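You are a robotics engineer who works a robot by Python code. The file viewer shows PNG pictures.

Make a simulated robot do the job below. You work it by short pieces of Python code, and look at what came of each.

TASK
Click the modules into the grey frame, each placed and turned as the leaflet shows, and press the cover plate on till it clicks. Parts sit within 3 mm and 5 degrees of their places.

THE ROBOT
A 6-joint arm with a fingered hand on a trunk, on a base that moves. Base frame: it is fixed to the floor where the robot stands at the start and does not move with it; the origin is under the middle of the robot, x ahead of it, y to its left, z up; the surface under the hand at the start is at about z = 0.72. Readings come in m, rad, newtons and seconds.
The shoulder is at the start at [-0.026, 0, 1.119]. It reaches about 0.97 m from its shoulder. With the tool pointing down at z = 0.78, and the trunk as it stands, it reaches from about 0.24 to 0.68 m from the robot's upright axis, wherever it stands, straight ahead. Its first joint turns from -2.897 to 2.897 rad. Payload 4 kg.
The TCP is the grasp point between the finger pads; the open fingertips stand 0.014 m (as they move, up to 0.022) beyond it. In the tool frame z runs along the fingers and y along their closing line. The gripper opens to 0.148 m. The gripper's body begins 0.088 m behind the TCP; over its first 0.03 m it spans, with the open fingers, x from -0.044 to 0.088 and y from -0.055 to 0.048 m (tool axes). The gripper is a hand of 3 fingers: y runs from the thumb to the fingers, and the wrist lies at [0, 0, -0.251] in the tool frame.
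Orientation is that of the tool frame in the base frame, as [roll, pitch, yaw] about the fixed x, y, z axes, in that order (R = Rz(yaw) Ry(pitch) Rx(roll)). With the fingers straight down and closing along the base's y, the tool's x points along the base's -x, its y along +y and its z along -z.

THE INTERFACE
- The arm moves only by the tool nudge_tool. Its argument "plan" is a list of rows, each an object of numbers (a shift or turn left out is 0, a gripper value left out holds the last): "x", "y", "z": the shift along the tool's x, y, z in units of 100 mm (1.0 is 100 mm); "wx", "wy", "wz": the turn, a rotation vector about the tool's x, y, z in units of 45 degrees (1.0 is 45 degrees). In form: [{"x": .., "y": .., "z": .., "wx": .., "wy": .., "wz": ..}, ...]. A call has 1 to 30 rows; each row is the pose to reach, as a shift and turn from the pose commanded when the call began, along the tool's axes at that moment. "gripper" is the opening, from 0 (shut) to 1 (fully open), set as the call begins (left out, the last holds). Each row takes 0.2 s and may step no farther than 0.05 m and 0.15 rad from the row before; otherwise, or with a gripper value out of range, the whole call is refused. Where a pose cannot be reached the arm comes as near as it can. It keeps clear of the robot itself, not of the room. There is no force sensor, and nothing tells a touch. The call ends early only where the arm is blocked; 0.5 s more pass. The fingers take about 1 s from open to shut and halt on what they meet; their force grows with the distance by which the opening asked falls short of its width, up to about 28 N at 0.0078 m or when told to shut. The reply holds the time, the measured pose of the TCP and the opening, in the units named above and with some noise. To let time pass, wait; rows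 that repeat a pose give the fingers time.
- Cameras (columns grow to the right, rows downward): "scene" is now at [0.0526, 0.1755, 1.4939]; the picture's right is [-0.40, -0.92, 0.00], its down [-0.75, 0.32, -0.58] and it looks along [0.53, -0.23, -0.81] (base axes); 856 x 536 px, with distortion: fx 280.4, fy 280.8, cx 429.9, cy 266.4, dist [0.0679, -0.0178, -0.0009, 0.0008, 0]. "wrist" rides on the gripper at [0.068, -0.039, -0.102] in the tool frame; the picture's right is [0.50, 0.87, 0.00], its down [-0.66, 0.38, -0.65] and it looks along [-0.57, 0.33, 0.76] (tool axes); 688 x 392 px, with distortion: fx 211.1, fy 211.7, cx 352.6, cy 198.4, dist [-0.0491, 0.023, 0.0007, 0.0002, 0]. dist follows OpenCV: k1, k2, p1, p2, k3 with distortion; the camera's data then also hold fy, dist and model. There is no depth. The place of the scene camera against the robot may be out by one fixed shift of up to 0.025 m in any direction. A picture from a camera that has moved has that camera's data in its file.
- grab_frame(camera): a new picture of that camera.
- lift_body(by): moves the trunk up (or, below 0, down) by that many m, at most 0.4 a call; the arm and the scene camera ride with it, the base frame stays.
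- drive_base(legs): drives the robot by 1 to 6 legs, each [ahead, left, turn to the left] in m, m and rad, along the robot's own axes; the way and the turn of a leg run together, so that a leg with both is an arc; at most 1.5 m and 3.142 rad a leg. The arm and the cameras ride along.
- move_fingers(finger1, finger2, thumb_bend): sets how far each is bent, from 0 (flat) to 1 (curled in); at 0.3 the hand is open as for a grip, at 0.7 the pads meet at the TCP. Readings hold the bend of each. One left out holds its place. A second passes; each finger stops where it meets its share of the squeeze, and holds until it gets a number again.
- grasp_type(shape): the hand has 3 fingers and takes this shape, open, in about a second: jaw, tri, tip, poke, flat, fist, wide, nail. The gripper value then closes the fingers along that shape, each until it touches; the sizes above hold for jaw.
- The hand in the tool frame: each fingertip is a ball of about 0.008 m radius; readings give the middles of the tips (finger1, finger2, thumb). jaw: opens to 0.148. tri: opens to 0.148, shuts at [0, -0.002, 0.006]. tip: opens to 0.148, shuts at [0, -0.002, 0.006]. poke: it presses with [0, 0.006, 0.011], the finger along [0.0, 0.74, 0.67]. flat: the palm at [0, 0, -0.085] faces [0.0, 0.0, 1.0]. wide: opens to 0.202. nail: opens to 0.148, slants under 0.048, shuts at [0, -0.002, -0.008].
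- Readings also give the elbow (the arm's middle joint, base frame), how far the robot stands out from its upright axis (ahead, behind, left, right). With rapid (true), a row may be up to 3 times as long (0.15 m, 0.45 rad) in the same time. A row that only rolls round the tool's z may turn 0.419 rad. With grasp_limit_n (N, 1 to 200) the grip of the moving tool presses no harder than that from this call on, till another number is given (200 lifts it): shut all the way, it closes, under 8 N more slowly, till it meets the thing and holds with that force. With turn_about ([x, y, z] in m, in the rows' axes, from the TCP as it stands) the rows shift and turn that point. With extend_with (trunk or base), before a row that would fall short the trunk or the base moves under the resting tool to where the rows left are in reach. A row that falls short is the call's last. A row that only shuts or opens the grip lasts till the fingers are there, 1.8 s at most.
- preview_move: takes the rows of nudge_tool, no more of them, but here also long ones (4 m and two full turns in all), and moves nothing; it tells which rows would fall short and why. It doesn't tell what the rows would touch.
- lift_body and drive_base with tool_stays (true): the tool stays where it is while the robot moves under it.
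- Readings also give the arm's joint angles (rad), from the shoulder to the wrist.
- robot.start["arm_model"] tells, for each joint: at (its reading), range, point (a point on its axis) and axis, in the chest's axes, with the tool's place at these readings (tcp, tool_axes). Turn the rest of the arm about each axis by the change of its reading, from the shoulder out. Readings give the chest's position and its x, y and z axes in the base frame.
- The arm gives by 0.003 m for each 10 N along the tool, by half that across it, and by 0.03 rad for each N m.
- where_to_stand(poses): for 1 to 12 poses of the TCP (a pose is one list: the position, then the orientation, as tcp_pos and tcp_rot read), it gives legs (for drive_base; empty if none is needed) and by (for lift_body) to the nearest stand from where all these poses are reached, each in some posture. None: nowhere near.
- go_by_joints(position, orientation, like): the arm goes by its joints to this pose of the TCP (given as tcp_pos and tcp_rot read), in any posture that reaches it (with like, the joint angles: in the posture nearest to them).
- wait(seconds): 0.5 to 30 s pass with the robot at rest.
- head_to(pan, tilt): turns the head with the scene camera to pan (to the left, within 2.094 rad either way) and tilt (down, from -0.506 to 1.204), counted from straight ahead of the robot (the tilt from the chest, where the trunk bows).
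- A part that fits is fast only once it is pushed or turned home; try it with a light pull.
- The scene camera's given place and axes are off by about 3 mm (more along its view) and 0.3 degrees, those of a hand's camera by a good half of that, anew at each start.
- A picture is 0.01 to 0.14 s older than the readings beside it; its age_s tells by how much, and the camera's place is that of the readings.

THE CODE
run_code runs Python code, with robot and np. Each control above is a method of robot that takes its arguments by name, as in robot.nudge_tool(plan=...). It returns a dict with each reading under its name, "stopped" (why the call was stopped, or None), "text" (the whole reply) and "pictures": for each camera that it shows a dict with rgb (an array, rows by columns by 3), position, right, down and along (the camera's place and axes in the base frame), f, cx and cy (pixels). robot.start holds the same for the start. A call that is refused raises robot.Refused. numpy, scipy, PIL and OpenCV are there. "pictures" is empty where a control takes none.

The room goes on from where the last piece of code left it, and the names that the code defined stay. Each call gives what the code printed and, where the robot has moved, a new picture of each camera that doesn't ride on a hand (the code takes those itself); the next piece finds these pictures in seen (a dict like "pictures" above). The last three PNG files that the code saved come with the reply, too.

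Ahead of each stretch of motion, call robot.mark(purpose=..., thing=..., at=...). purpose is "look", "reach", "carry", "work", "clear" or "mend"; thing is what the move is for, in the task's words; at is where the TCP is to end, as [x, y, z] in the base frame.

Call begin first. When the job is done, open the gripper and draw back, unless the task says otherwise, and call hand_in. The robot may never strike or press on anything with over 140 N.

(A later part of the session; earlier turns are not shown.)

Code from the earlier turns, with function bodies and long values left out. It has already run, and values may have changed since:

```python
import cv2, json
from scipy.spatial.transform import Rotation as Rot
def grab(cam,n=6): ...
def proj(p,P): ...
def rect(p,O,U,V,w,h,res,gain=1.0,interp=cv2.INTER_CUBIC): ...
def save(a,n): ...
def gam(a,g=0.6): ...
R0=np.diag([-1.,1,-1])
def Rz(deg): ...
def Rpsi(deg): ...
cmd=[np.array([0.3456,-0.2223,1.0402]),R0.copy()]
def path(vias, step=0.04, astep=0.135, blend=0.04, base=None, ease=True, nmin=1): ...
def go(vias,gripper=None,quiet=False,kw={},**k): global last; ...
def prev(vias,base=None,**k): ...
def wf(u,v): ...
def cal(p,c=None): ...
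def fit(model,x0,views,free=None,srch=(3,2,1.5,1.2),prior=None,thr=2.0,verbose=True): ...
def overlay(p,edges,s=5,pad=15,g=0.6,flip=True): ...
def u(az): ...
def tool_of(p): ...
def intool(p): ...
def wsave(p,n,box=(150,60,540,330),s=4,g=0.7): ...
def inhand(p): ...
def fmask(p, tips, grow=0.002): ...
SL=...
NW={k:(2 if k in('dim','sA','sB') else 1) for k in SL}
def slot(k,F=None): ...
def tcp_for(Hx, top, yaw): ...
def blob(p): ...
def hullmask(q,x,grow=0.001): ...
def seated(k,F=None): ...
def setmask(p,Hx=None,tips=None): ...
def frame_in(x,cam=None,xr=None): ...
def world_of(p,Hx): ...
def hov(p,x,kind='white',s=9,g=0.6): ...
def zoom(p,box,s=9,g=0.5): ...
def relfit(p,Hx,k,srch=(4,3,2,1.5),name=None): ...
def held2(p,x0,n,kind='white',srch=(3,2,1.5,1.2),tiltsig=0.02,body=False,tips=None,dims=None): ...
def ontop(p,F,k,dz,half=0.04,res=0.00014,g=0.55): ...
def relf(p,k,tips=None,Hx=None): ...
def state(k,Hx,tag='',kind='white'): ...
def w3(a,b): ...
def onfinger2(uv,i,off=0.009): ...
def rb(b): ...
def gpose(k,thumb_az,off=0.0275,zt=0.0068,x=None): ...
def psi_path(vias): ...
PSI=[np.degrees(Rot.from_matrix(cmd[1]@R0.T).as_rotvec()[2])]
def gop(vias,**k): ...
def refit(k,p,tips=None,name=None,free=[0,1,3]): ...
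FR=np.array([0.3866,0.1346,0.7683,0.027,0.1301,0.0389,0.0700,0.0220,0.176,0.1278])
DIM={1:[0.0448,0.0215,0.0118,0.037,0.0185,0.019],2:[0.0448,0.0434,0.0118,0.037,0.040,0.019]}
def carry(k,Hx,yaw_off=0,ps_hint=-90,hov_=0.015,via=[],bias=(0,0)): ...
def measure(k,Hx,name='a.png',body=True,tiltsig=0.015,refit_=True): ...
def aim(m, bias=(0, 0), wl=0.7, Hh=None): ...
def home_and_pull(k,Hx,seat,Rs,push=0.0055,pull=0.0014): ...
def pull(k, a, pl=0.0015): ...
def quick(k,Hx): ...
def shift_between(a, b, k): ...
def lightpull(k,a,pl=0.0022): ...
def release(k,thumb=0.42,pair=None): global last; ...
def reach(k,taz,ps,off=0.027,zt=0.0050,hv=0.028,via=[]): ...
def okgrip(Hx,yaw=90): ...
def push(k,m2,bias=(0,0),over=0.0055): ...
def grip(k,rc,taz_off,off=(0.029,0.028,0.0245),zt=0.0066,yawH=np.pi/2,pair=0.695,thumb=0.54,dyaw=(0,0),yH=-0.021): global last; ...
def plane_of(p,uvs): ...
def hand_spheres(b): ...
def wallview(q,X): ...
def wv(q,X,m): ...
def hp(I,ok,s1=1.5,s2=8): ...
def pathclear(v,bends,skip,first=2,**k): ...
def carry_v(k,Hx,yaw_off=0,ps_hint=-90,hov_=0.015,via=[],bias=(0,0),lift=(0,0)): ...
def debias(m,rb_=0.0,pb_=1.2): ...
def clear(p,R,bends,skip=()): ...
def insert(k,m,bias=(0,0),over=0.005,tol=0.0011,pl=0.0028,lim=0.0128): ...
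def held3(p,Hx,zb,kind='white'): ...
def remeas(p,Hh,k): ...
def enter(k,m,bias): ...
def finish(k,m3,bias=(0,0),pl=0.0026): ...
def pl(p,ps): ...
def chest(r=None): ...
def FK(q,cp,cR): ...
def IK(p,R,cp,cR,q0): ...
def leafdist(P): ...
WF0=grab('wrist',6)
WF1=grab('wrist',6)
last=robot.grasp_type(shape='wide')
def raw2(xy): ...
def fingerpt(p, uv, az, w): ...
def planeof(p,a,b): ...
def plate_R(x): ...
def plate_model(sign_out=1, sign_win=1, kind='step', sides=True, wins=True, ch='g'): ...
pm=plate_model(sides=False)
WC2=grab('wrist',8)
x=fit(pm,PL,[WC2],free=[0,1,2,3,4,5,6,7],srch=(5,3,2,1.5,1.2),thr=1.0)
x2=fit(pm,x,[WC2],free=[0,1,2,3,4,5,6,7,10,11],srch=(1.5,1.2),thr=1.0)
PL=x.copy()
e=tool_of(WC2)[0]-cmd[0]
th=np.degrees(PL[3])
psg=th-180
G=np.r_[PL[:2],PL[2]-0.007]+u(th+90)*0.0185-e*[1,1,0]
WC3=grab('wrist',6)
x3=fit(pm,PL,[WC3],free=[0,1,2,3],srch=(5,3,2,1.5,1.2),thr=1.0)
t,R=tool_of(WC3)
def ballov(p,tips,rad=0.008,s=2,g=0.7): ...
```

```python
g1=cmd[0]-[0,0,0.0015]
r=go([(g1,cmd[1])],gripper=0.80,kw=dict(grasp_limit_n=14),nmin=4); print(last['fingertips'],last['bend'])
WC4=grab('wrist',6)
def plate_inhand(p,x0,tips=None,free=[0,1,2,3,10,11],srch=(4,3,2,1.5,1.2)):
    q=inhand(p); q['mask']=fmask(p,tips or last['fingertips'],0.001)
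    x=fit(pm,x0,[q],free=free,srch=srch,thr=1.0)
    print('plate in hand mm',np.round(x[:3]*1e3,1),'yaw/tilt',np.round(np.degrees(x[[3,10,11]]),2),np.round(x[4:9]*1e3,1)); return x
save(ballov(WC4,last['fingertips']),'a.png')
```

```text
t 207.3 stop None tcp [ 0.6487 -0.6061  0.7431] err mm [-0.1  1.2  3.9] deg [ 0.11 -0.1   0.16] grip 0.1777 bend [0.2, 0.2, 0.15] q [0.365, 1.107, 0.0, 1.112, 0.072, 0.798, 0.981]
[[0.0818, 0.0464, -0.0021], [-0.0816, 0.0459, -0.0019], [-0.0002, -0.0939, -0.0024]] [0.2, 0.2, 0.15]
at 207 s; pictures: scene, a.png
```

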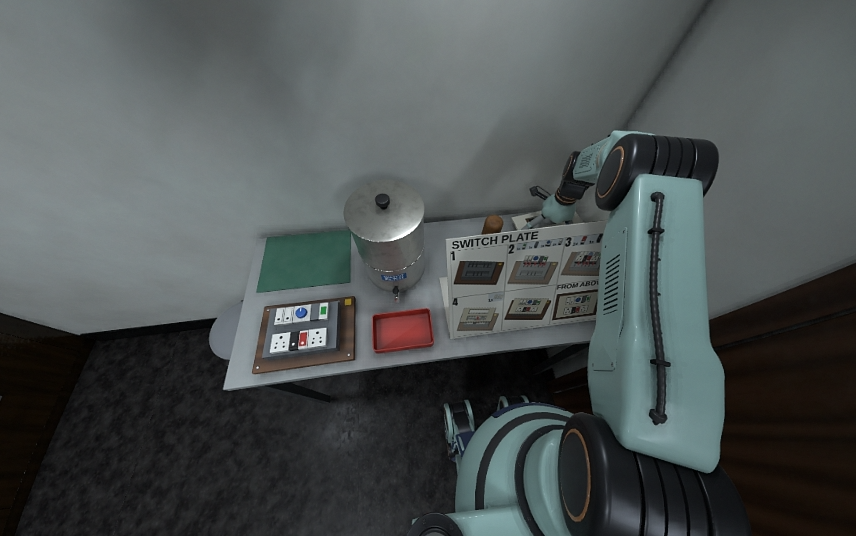

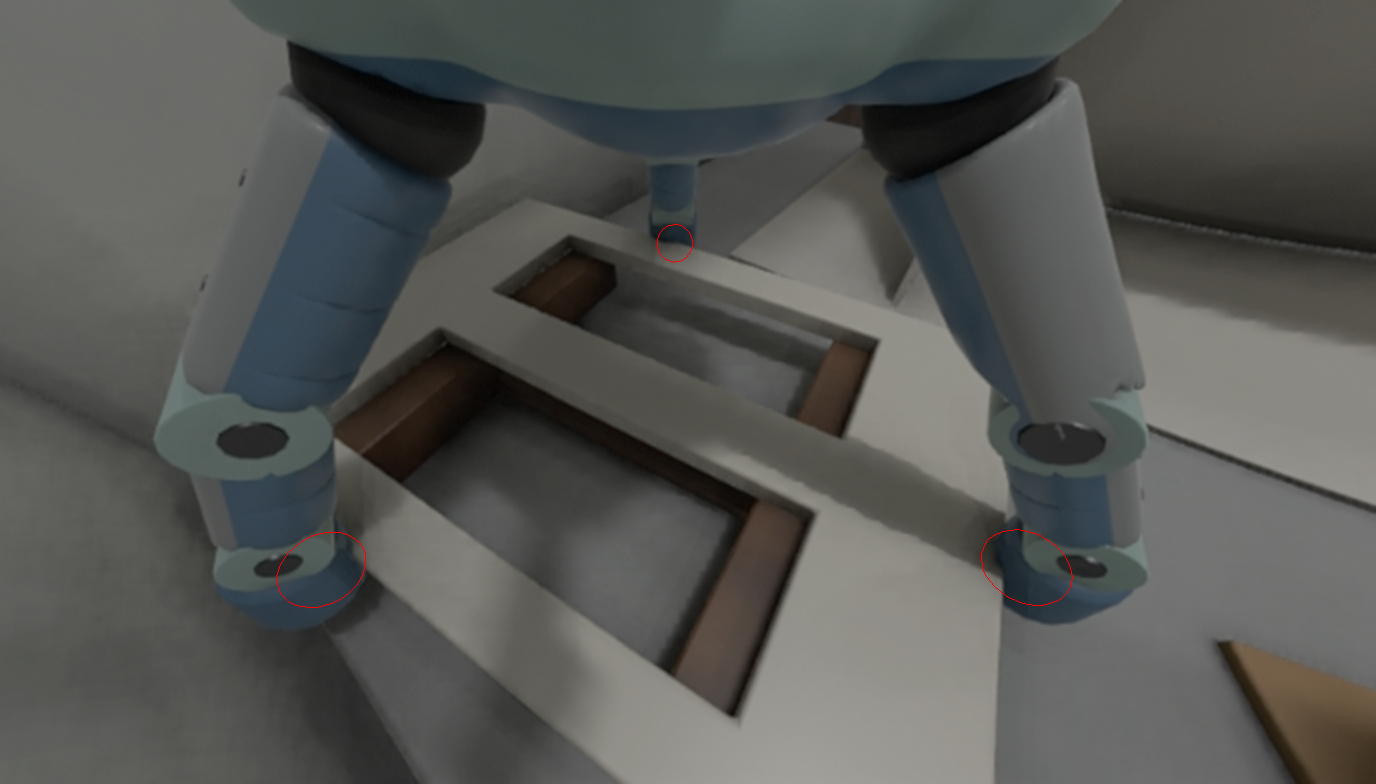

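```python
HP=PL.copy(); HP[:4]=[-0.0007,0.0186,0.0072,0]
HP=plate_inhand(WC4,HP,free=[0,1,2,3,4,5,6,7,10,11])
print(tool_of(WC4)[0]-cmd[0])
robot.mark(purpose="carry",thing="cover plate",at=[0.387,0.153,0.82])
gop([(cmd[0]+[-0.003,0.003,0.028],PSI[0])],step=0.008); print(last['fingertips'],last['bend'])
WC5=grab('wrist',6)
HP2=plate_inhand(WC5,HP)
save(ballov(WC5,last['fingertips']),'a.png')
```

```text
n 145 med res px 0.1
plate in hand mm [-0.9 19.1  6.5] yaw/tilt [ 0.   0.4 -0.3] [214.4 151.  133.4  46.4  70. ]
[-0.00019071 -0.00012223  0.00258465]
t 208.8 stop None tcp [ 0.6451 -0.6045  0.7681] err mm [-0.7 -0.2  0.9] deg [ 0.17 -0.09  0.16] grip 0.1765 bend [0.19, 0.2, 0.15] q [0.365, 1.044, 0.0, 1.162, 0.073, 0.808, 0.981]
[[0.0824, 0.047, -0.0023], [-0.0815, 0.0472, -0.0016], [-0.0001, -0.093, -0.0021]] [0.19, 0.2, 0.15]
n 129 med res px 0.108
plate in hand mm [-1.  19.8  5.7] yaw/tilt [ 0.06  0.32 -0.45] [214.4 151.  133.4  46.4  70. ]
at 209 s; pictures: scene, a.png
```

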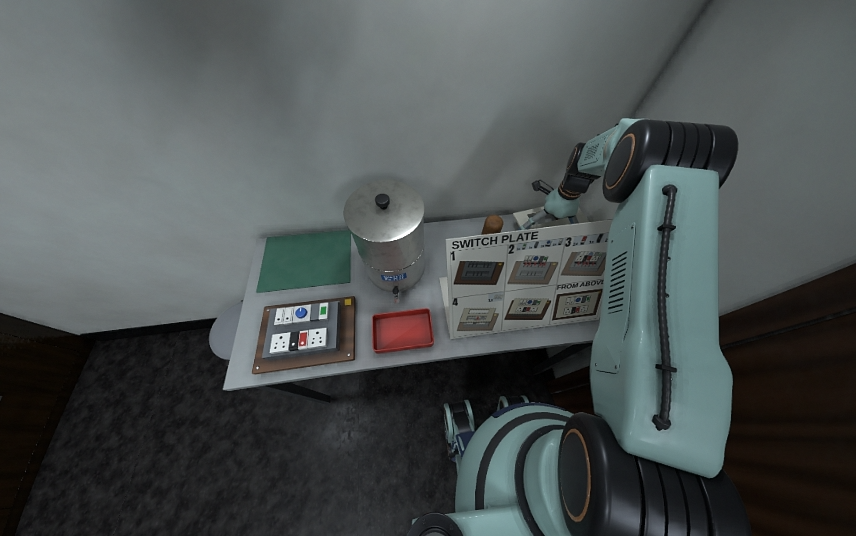

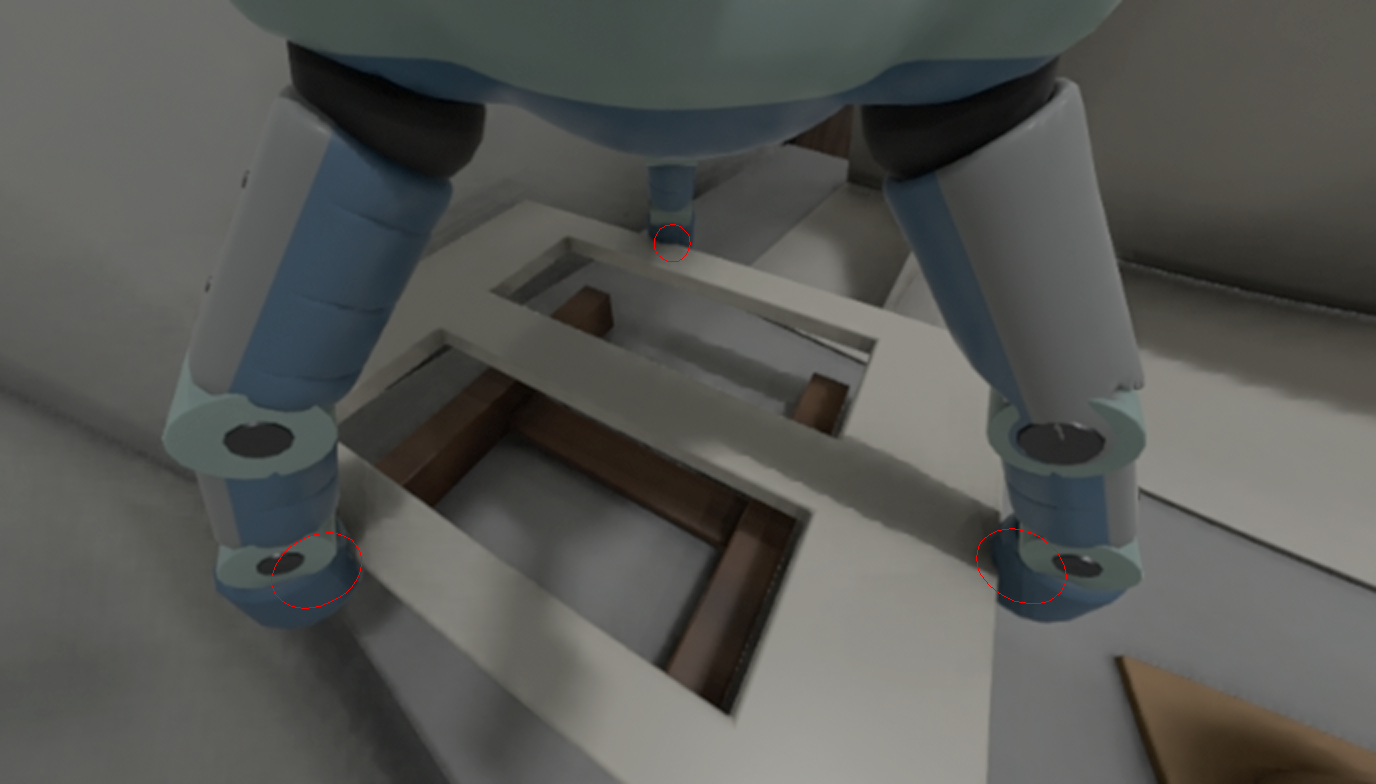

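```python
WC6=grab('wrist',6); HP3=plate_inhand(WC6,HP2)
tF=np.degrees(FR[3]); psF=tF-180-np.degrees(HP3[3])
FC=np.array([0.387,0.136,FR[2]])
T=FC+[0,0,0.008+0.036]-Rz(psF)@HP3[:3]; print(T,psF)
v=[(np.array([0.635,-0.595,0.90]),PSI[0]),(np.array([0.625,-0.585,1.07]),PSI[0]),(np.array([0.42,-0.27,1.075]),-174),(np.array([0.387,0.09,1.03]),psF),(T+[0,0,0.07],psF),(T,psF)]
ps_,Rs_=path(psi_path(v),step=0.042,astep=0.143,blend=0.05)
pts=np.array([[sx*0.076,0.02+sy*0.107,0.003] for sx in(1,-1) for sy in(1,-1)]+[[0.1,0.055,0.01],[-0.1,0.055,0.01],[0,-0.113,0.01]])
edge=np.vstack([np.linspace(pts[a],pts[b],12) for a,b in((0,1),(1,3),(3,2),(2,0))]+[pts[4:]])
Lf=np.linspace([0.481,-0.243,0.979],[0.493,-0.66,0.979],60)
for p_,R_ in zip(ps_,Rs_):
    X=p_+edge@R_.T
    dl=np.linalg.norm(X[:,None]-Lf[None],axis=2).min()
    rr=np.linalg.norm(X[:,:2]-[0.57,-0.11],axis=1); du=np.hypot(np.maximum(rr-0.095,0),np.maximum(X[:,2]-1.0,0)).min(); dk=np.linalg.norm(X-[0.57,-0.11,1.02],axis=1).min()
    rp=np.linalg.norm(X[:,:2]-[0.62,-0.405],axis=1); dp=np.hypot(np.maximum(rp-0.03,0),np.maximum(X[:,2]-0.85,0)).min()
    print(np.round(p_,3),np.round([dl,du,dk,dp,0.773-X[:,0].max(),X[:,1].min()+0.757],3))
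r=prev(psi_path(v),step=0.042,astep=0.143,blend=0.05)
```

```text
n 128 med res px 0.107
plate in hand mm [-1.  19.8  5.7] yaw/tilt [ 0.05  0.31 -0.44] [214.4 151.  133.4  46.4  70. ]
[0.38547555 0.15573927 0.80662062] -178.50473538084506
[ 0.644 -0.603  0.79 ] [0.202 0.29  0.454 0.057 0.021 0.016]
[ 0.641 -0.6    0.831] [0.163 0.287 0.431 0.054 0.024 0.019]
[ 0.637 -0.597  0.872] [0.125 0.284 0.41  0.052 0.028 0.022]
[ 0.634 -0.594  0.913] [0.089 0.281 0.394 0.071 0.031 0.025]
[ 0.632 -0.592  0.954] [0.06  0.278 0.381 0.104 0.033 0.027]
[ 0.629 -0.589  0.995] [0.048 0.275 0.372 0.142 0.036 0.029]
[ 0.626 -0.586  1.035] [0.064 0.273 0.367 0.18  0.039 0.033]
[ 0.617 -0.572  1.061] [0.08  0.262 0.353 0.203 0.049 0.047]
[ 0.599 -0.544  1.071] [0.083 0.236 0.326 0.211 0.067 0.075]
[ 0.576 -0.509  1.071] [0.082 0.202 0.291 0.214 0.09  0.111]
[ 0.553 -0.475  1.072] [0.087 0.172 0.259 0.219 0.113 0.145]
[ 0.531 -0.44   1.072] [0.089 0.144 0.229 0.218 0.135 0.18 ]
[ 0.508 -0.406  1.073] [0.085 0.122 0.204 0.213 0.158 0.215]
[ 0.485 -0.371  1.073] [0.085 0.1   0.173 0.213 0.181 0.251]
[ 0.463 -0.336  1.074] [0.092 0.083 0.146 0.216 0.204 0.286]
[ 0.441 -0.302  1.074] [0.092 0.074 0.126 0.224 0.226 0.321]
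[ 0.425 -0.265  1.073] [0.091 0.07  0.111 0.234 0.243 0.358]
[ 0.416 -0.226  1.07 ] [0.088 0.067 0.101 0.239 0.252 0.397]
[ 0.412 -0.185  1.064] [0.082 0.061 0.097 0.247 0.256 0.439]
[ 0.408 -0.144  1.059] [0.077 0.049 0.095 0.26  0.261 0.48 ]
[ 0.405 -0.104  1.054] [0.074 0.044 0.078 0.278 0.265 0.522]
[ 0.401 -0.063  1.049] [0.089 0.039 0.069 0.301 0.269 0.563]
[ 0.397 -0.021  1.044] [0.116 0.034 0.081 0.328 0.273 0.605]
[0.393 0.019 1.039] [0.15  0.032 0.097 0.356 0.277 0.646]
[0.39  0.059 1.032] [0.185 0.033 0.11  0.385 0.281 0.686]
[0.388 0.09  1.014] [0.211 0.034 0.128 0.404 0.284 0.718]
[0.387 0.11  0.982] [0.229 0.046 0.147 0.411 0.285 0.738]
[0.386 0.127 0.944] [0.249 0.058 0.173 0.415 0.285 0.755]
[0.386 0.143 0.906] [0.272 0.07  0.203 0.423 0.286 0.771]
[0.386 0.152 0.866] [0.295 0.078 0.233 0.43  0.286 0.781]
[0.385 0.156 0.826] [0.316 0.081 0.264 0.433 0.286 0.784]
[0.385 0.156 0.807] [0.326 0.081 0.279 0.433 0.286 0.784]
32 every row is in reach
fingertips at the last pose, as now bent (base frame): [[0.468, 0.111, 0.81], [0.304, 0.107, 0.81], [0.382, 0.249, 0.811]]
at 209 s; pictures: scene
```

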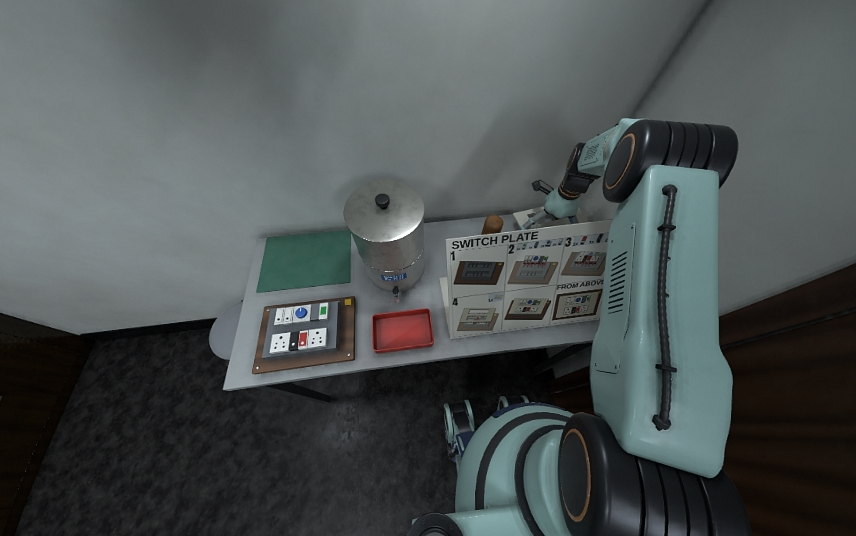

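```python
v=[(np.array([0.636,-0.595,0.90]),PSI[0]),(np.array([0.63,-0.585,1.07]),PSI[0]),(np.array([0.41,-0.27,1.078]),-174),(np.array([0.375,0.08,1.04]),psF),(T+[0,0,0.07],psF),(T,psF)]
ps_,Rs_=path(psi_path(v),step=0.0455,astep=0.143,blend=0.05); print(len(ps_),max(np.linalg.norm(np.diff([cmd[0]]+ps_,axis=0),axis=1)))
robot.mark(purpose="carry",thing="cover plate",at=list(T))
gop(v,step=0.0455,blend=0.05); print(last['fingertips'],last['bend'])
WC7=grab('wrist',8); HP4=plate_inhand(WC7,HP3)
save(zoom(WC7,(0,0,688,392),2,0.7),'a.png')
```

```text
30 0.045644058028937
t 215.2 stop None tcp [0.3855 0.1569 0.8092] err mm [0.  1.2 2.6] deg [ 0.32 -0.05  0.28] grip 0.177 bend [0.2, 0.2, 0.16] q [-1.009, 0.988, 0.0, 1.262, -0.157, 0.817, 2.646]
[[0.0824, 0.047, -0.0023], [-0.0802, 0.0465, -0.0014], [0.0006, -0.0916, -0.0009]] [0.2, 0.2, 0.16]
n 147 med res px 0.187
plate in hand mm [-1.5 21.5  5.2] yaw/tilt [-0.2   0.11 -0.31] [214.4 151.  133.4  46.4  70. ]
at 215 s; pictures: scene, a.png
```

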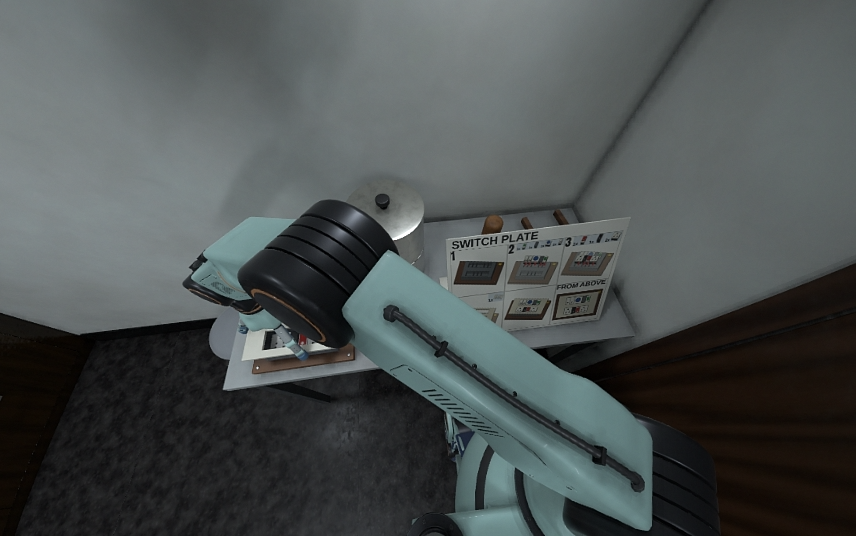

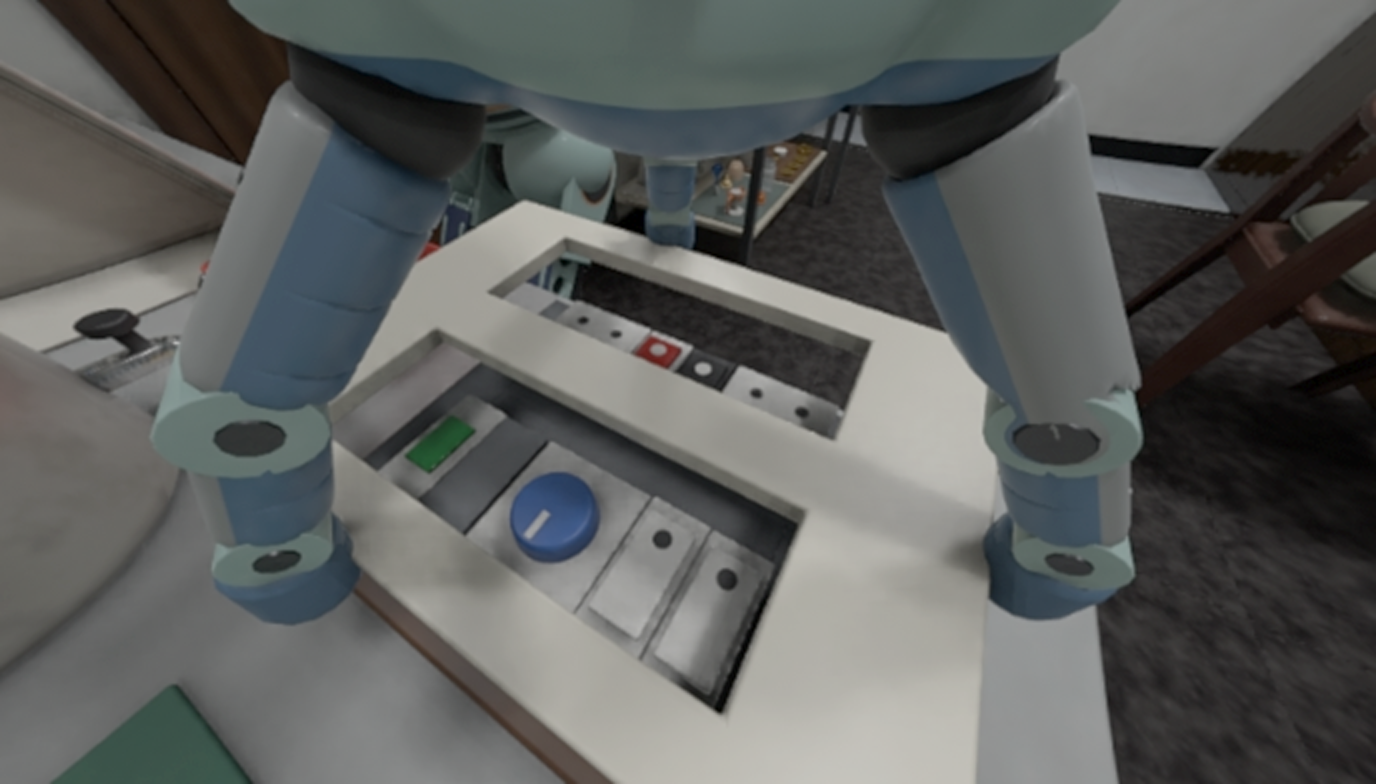

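```python
print(SL,NW,DIM)
def plate_world(p,H):
    t,R=tool_of(p); Hw=R@R0.T; Rm=Hw@plate_R(H); C=t+Hw@H[:3]; return C,Rm
def platemask(p,H,grow=2):
    q=cal(p); C,Rm=plate_world(p,H); h,w=p['rgb'].shape[:2]
    def poly(c0,hx,hy,z):
        cs=[[c0+hx,hy],[c0+hx,-hy],[c0-hx,-hy],[c0-hx,hy]]; P=np.vstack([np.linspace(cs[i],cs[(i+1)%4],15) for i in range(4)])
        uv=proj(q,C+np.c_[P,np.full(len(P),z)]@Rm.T); m=np.zeros((h,w),np.uint8); cv2.fillPoly(m,[np.round(uv*8).astype(np.int32)],1,shift=3); return m>0
    see=np.zeros((h,w),bool)
    for s in(1,-1): see|=poly(s*H[8]/2,H[7]/2,H[6]/2,0)&poly(s*H[8]/2,H[7]/2,H[6]/2,-H[9])
    m=~see|fmask(p,last['fingertips'],0.001)
    return cv2.dilate(m.astype(np.uint8),np.ones((2*grow+1,)*2,np.uint8))>0
ZT={k_:(0.0123 if k_ in('sA','sB') else 0.0114) for k_ in SL}
def mods_model(x,cam,xr):
    R=Rot.from_rotvec([x[4],x[5],0]).as_matrix()@Rz(np.degrees(x[3])); C=np.array(x[:3]); E=[]
    def add(a,b,N,kind='step',n=6,ch='g'): E.append((C+R@np.array(a),C+R@np.array(b),R@np.array(N,float),kind,ch,n))
    for k_ in('w1','w2','dim','green','sA','sB','red'):
        cx,cy=SL[k_][0]*0.035,SL[k_][1]*0.022; hy=(0.0215 if NW[k_]==1 else 0.0434)/2; z=ZT[k_]
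        add([cx-0.0224,cy-hy+0.002,z],[cx-0.0224,cy+hy-0.002,z],[1,0,0],n=5*NW[k_])
        if k_ in('dim','green','sA','sB'): add([cx-0.020,cy-hy,z],[cx+0.020,cy-hy,z],[0,1,0],n=10)
        if k_=='green': add([cx-0.020,cy+hy,z],[cx+0.020,cy+hy,z],[0,-1,0],n=10)
        if k_ in('w1','w2'): add([cx-0.020,cy-0.011,z],[cx+0.020,cy-0.011,z],[0,1,0],'ridge',10,'ng')
    return E
```

```text
{'w2': (1, 2.5), 'w1': (1, 1.5), 'dim': (1, 0), 'grey': (1, -1.5), 'green': (1, -2.5), 'sA': (-1, 2), 'black': (-1, 0.5), 'red': (-1, -0.5), 'sB': (-1, -2)} {'w2': 1, 'w1': 1, 'dim': 2, 'grey': 1, 'green': 1, 'sA': 2, 'black': 1, 'red': 1, 'sB': 2} {1: [0.0448, 0.0215, 0.0118, 0.037, 0.0185, 0.019], 2: [0.0448, 0.0434, 0.0118, 0.037, 0.04, 0.019]}
at 215 s; pictures: none, as the robot has not moved
```

```python
def relplate(p,H,name='a.png',x0=None,zsig=0.002,srch=(4,3,2,1.5,1.2),grow=2):
    p['_ng']=-p['rgb'].astype(float).mean(2); p['mask']=platemask(p,H,grow)
    x0=np.r_[FC,FR[3],0,0] if x0 is None else x0
    x=fit(mods_model,x0,[p],free=[0,1,2,3],srch=srch,prior=[.005,.005,zsig,.02,1,1],thr=1.0)
    C,Rm=plate_world(p,H); d=x[:3]+[0,0,0.008]-C; dy=(np.degrees(x[3]-np.arctan2(Rm[1,0],Rm[0,0]))+90)%180-90
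    print('frame',np.round(x[:3],4),round(np.degrees(x[3]),2),'seat-plate mm',np.round(d*1e3,2),'dyaw',round(dy,2),'plate normal deg',np.round(np.degrees(Rm[:2,2]),2),'tool-cmd',np.round((tool_of(p)[0]-cmd[0])*1e3,1))
    if name:
        Hw_=H.copy(); Hw_[:3]=C; Hw_[3]=np.arctan2(Rm[1,0],Rm[0,0]); Hw_[10:]=[-Rm[1,2],Rm[0,2]]
        E=mods_model(x,None,x)+pm(Hw_,cal(p)['position'],Hw_)[4:]
        save(overlay(p,E,5,8,0.7),name)
    return x,d,dy,Rm[:,2]
WC7=grab('wrist',8); HP4=plate_inhand(WC7,HP4,srch=(1.5,1.2))
xf,d,dy,nrm=relplate(WC7,HP4)
_=relplate(WC7,HP4,None,zsig=0.0001)
# the same module model against the frame, in the close picture taken after the last module
WF0['_ng']=-WF0['rgb'].astype(float).mean(2); WF0['mask']=fmask(WF0,[[0.0123, 0.0097, 0.0068], [-0.0119, 0.0096, 0.0065], [0.0003, -0.0685, 0.0053]],0.002)
x0_=fit(mods_model,np.r_[FC,FR[3],0,0],[WF0],free=[0,1,2,3],srch=(3,2,1.5,1.2),prior=[.005,.005,.002,.02,1,1],thr=1.0); print(np.round(x0_,4),np.degrees(x0_[3]))
save(overlay(WF0,mods_model(x0_,None,x0_),5,8,0.7),'b.png')
```

```text
n 146 med res px 0.157
plate in hand mm [-1.5 21.5  5.2] yaw/tilt [-0.15  0.16 -0.29] [214.4 151.  133.4  46.4  70. ]
n 104 med res px 0.217
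frame [0.3881 0.1356 0.7696] 1.4 seat-plate mm [  1.09   0.84 -36.63] dyaw -0.15 plate normal deg [ 0.21 -0.21] tool-cmd [-0.5  0.5  2.5]
n 104 med res px 0.214
frame [0.3881 0.1356 0.7695] 1.4 seat-plate mm [  1.08   0.82 -36.68] dyaw -0.15 plate normal deg [ 0.21 -0.21] tool-cmd [-0.5  0.5  2.5]
n 73 med res px 0.204
[0.3866 0.1368 0.7695 0.0249 0.     0.    ] 1.4252652003355506
at 215 s; pictures: a.png, b.png
```

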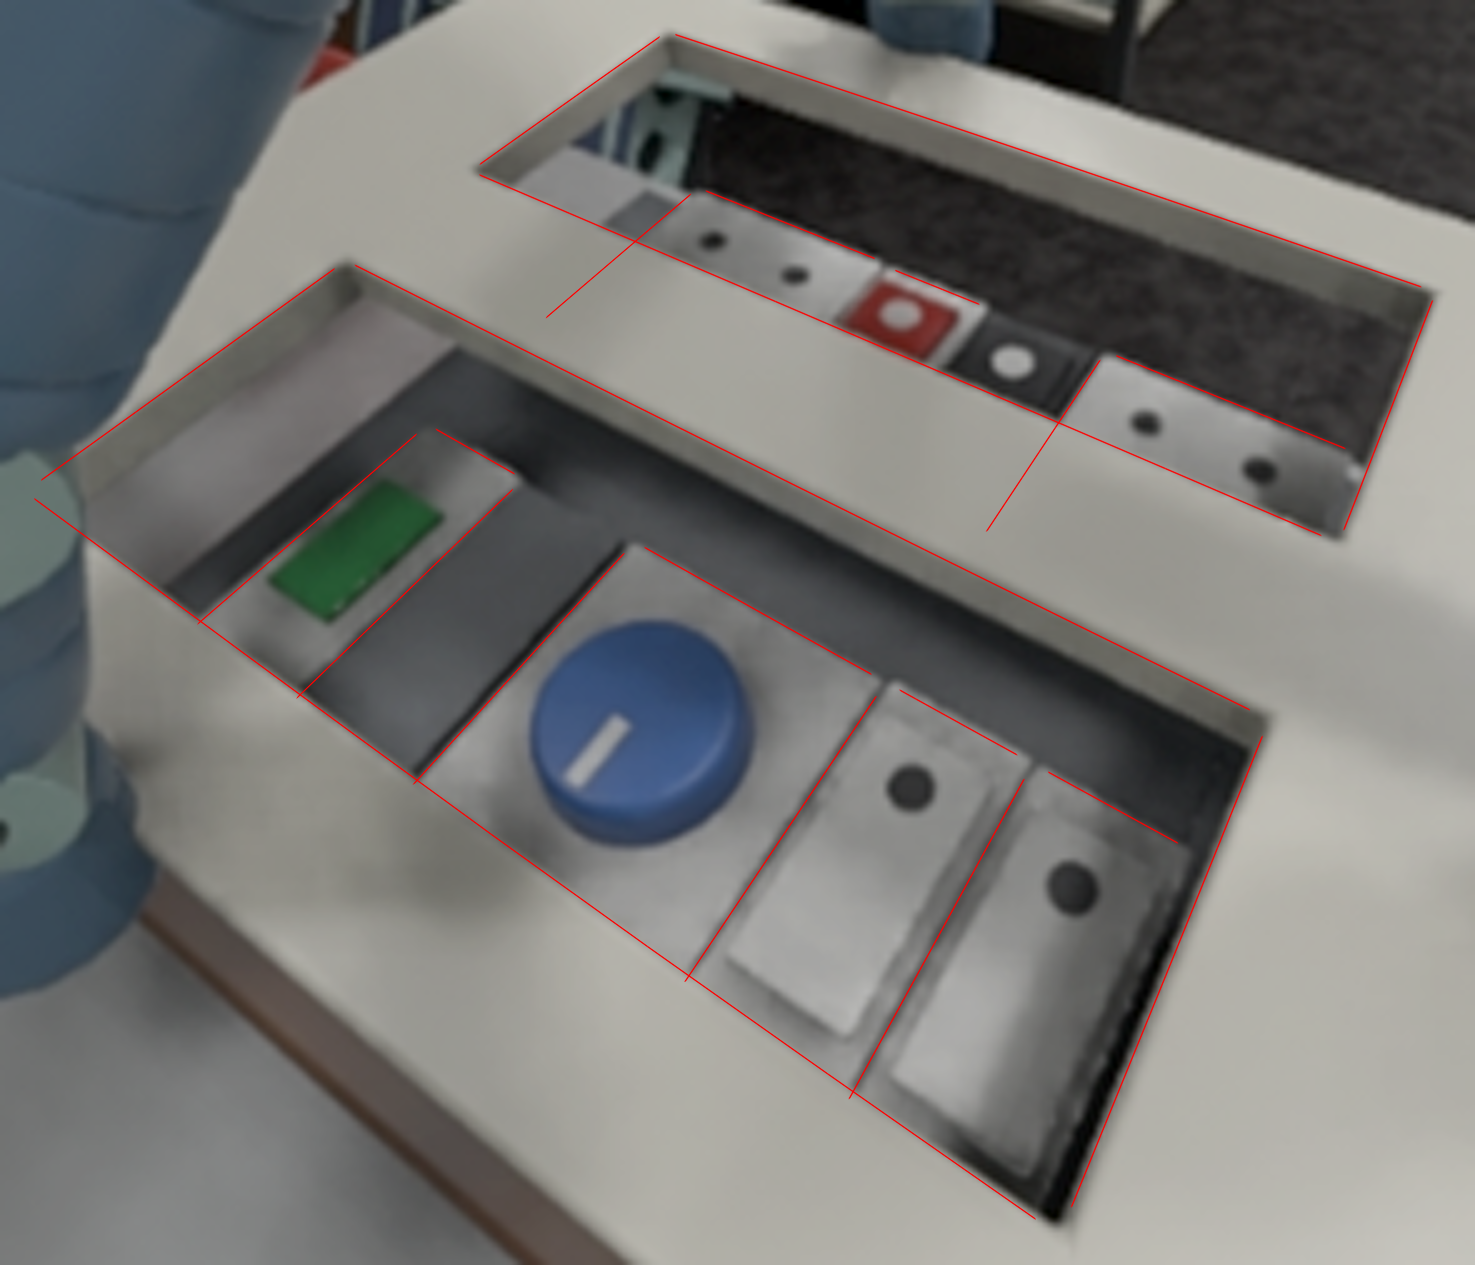

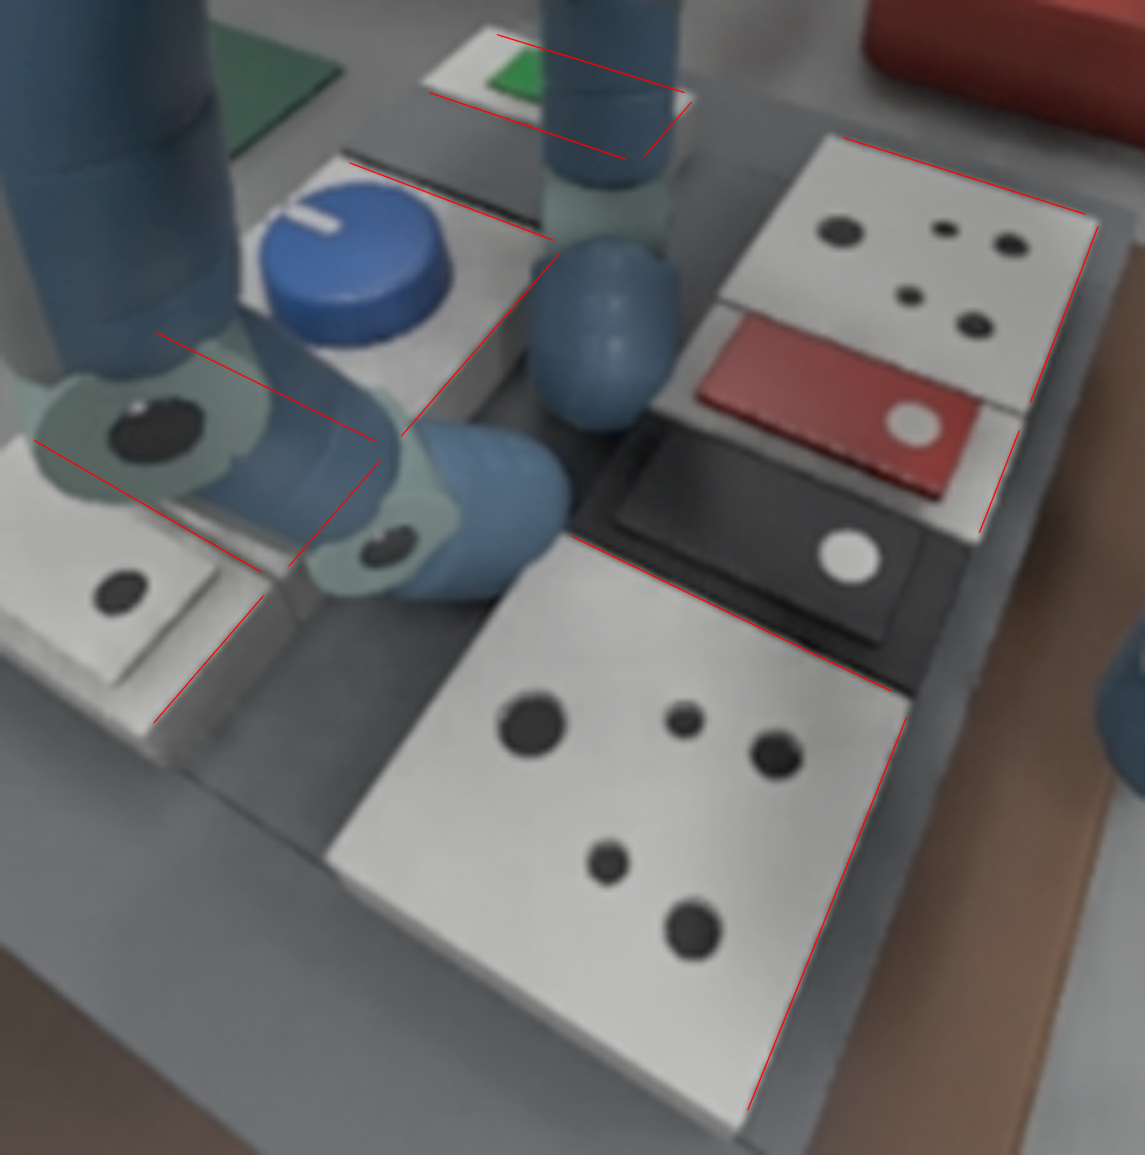

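```python
def topv(p,x,z,half=(0.03,0.075),cx=0.035,res=0.00012,g=0.6):
    t=np.degrees(x[3]); ex,ey=u(t),u(t+90); C=x[:3]+ex*cx+[0,0,z]
    return gam(rect(cal(p),C+ex*half[0]+ey*half[1],-ey,-ex,2*half[1],2*half[0],res),g)
def grid(im,res=0.00012,half=(0.03,0.075)):
    im=im.copy()
    for yy in(66,44,22,-22,-44,-66): 
        c=int(round((half[1]-yy*1e-3)/res)); im[:40,c]=(255,0,0); im[-40:,c]=(255,0,0)
    for xx in(22.4,-22.4):
        r_=int(round((half[0]-xx*1e-3)/res)); im[r_,::6]=(255,0,0)
    return im
xw=fit(frame_in,list(FR)+[0,0],[WF1],free=[0,1,3],srch=(2,1.5),thr=1.0)
save(np.vstack([grid(topv(WC7,xf,0.0114)),grid(topv(WF0,x0_,0.0114)),grid(topv(WF1,xw,0.0122))]),'a.png')
```

```text
n 154 med res px 0.236
at 215 s; pictures: a.png
```

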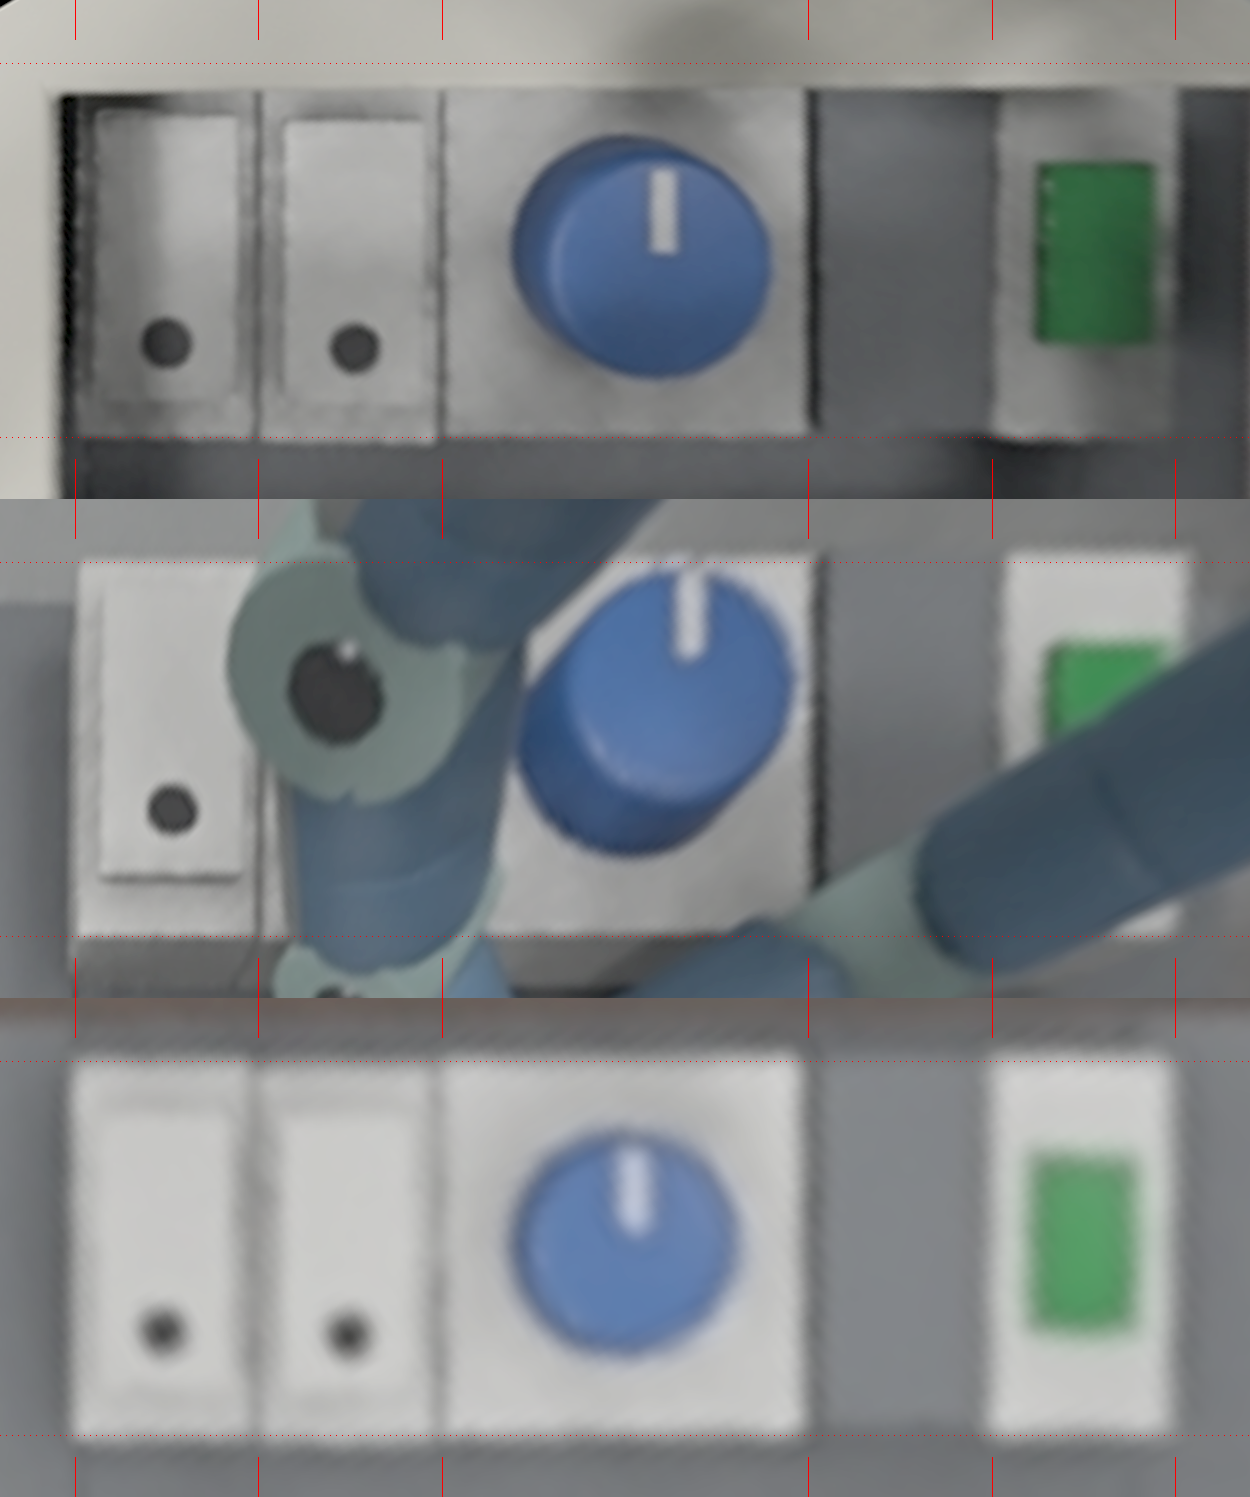

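```python
p1=cmd[0]+[d[0],d[1],-0.0212]; PSI[0]+=-0.1
R1=Rpsi(PSI[0])
go([(np.r_[p1[:2],cmd[0][2]-0.012],R1),(p1,R1)],step=0.008,blend=0.002); print(last['fingertips'])
WC8=grab('wrist',8); HP5=plate_inhand(WC8,HP4,srch=(2,1.5,1.2))
xf2,d,dy,nrm=relplate(WC8,HP5,x0=xf)
```

```text
t 216.2 stop None tcp [0.3856 0.1563 0.7868] err mm [-1.  -0.3  1.4] deg [ 0.32  0.06 -0.13] grip 0.1763 bend [0.2, 0.2, 0.17] q [-1.004, 1.031, 0.0, 1.244, -0.161, 0.792, 2.655]
[[0.0824, 0.047, -0.0023], [-0.0802, 0.0465, -0.0014], [0.0006, -0.0916, -0.0009]]
n 140 med res px 0.182
plate in hand mm [-1.6 21.3  5.2] yaw/tilt [ 0.07  0.31 -0.21] [214.4 151.  133.4  46.4  70. ]
n 106 med res px 0.192
frame [0.3867 0.136  0.7698] 1.4 seat-plate mm [  0.02   0.52 -14.91] dyaw 0.1 plate normal deg [ 0.23 -0.11] tool-cmd [-2.   0.1  2.2]
at 216 s; pictures: scene, a.png
```

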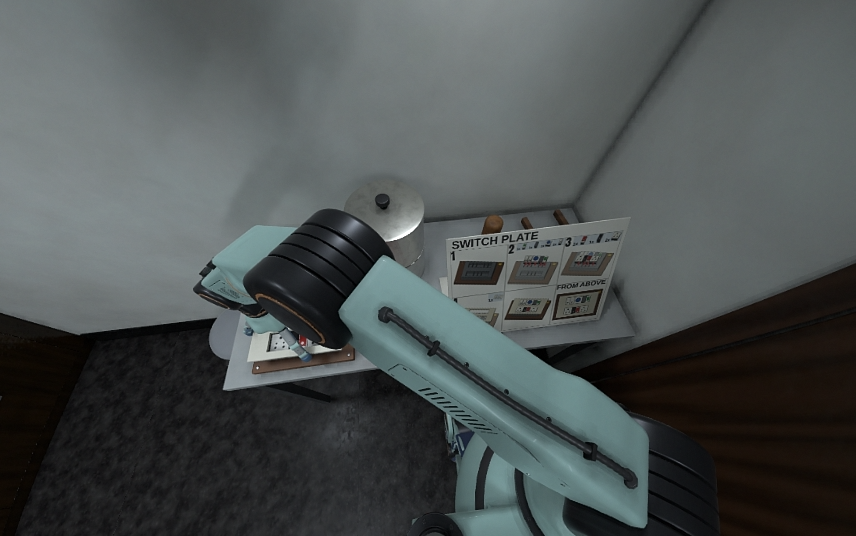

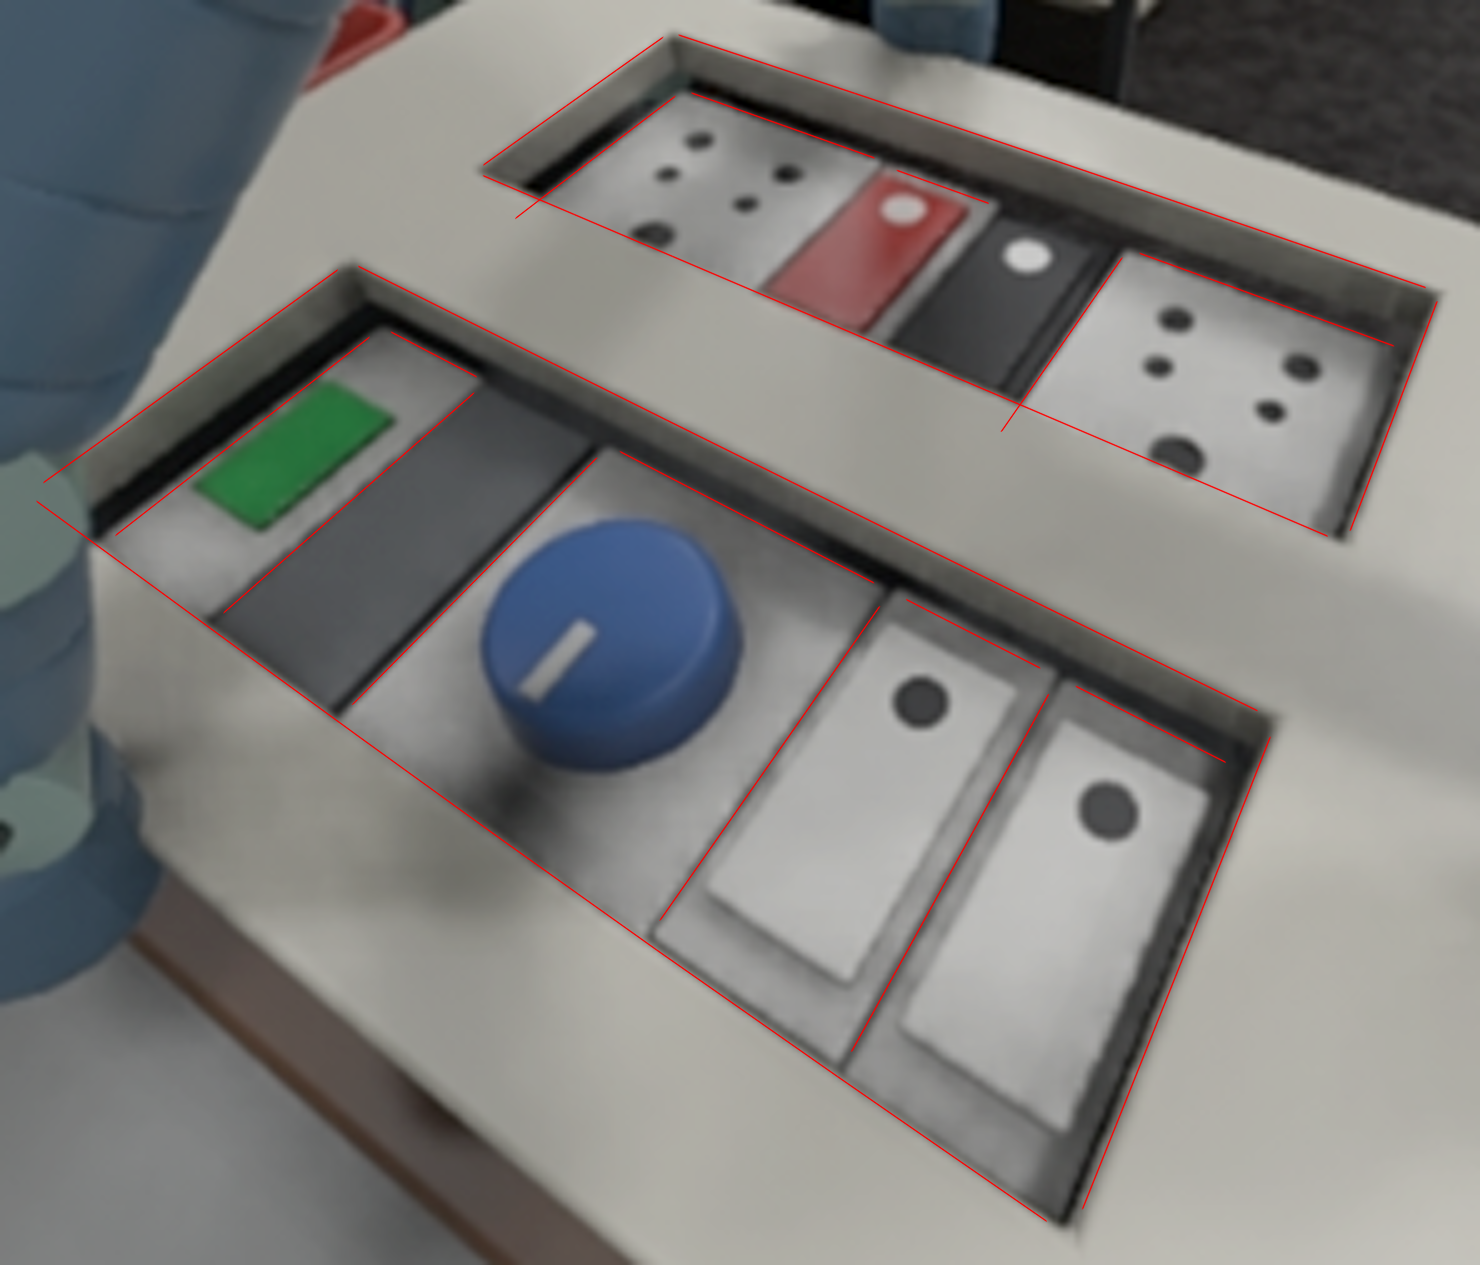

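```python
p1=cmd[0]+[0.0,0.00045,-0.0108]; PSI[0]+=0.07
R1=Rpsi(PSI[0])
go([(np.r_[p1[:2],cmd[0][2]-0.0008],R1),(p1,R1)],step=0.004,blend=0.0); print(last['fingertips'])
WC9=grab('wrist',8); HP6=plate_inhand(WC9,HP5,srch=(2,1.5,1.2))
xf3,d,dy,nrm=relplate(WC9,HP6,x0=xf2,grow=0)
```

```text
t 217.4 stop None tcp [0.3857 0.1571 0.7768] err mm [-0.9  0.1  2.2] deg [ 0.32 -0.05 -0.2 ] grip 0.1782 bend [0.2, 0.2, 0.14] q [-1.002, 1.052, 0.0, 1.236, -0.162, 0.78, 2.656]
[[0.0824, 0.047, -0.0023], [-0.0802, 0.0465, -0.0014], [-0.0002, -0.093, -0.0018]]
n 139 med res px 0.118
plate in hand mm [-1.6 21.1  5.6] yaw/tilt [ 0.19  0.12 -0.13] [214.4 151.  133.4  46.4  70. ]
n 48 med res px 0.075
frame [0.3867 0.1348 0.7705] 1.35 seat-plate mm [ 0.15  0.04 -4.33] dyaw -0.16 plate normal deg [ 0.02 -0.29] tool-cmd [-2.1 -1.2  2.8]
at 217 s; pictures: scene, a.png
```

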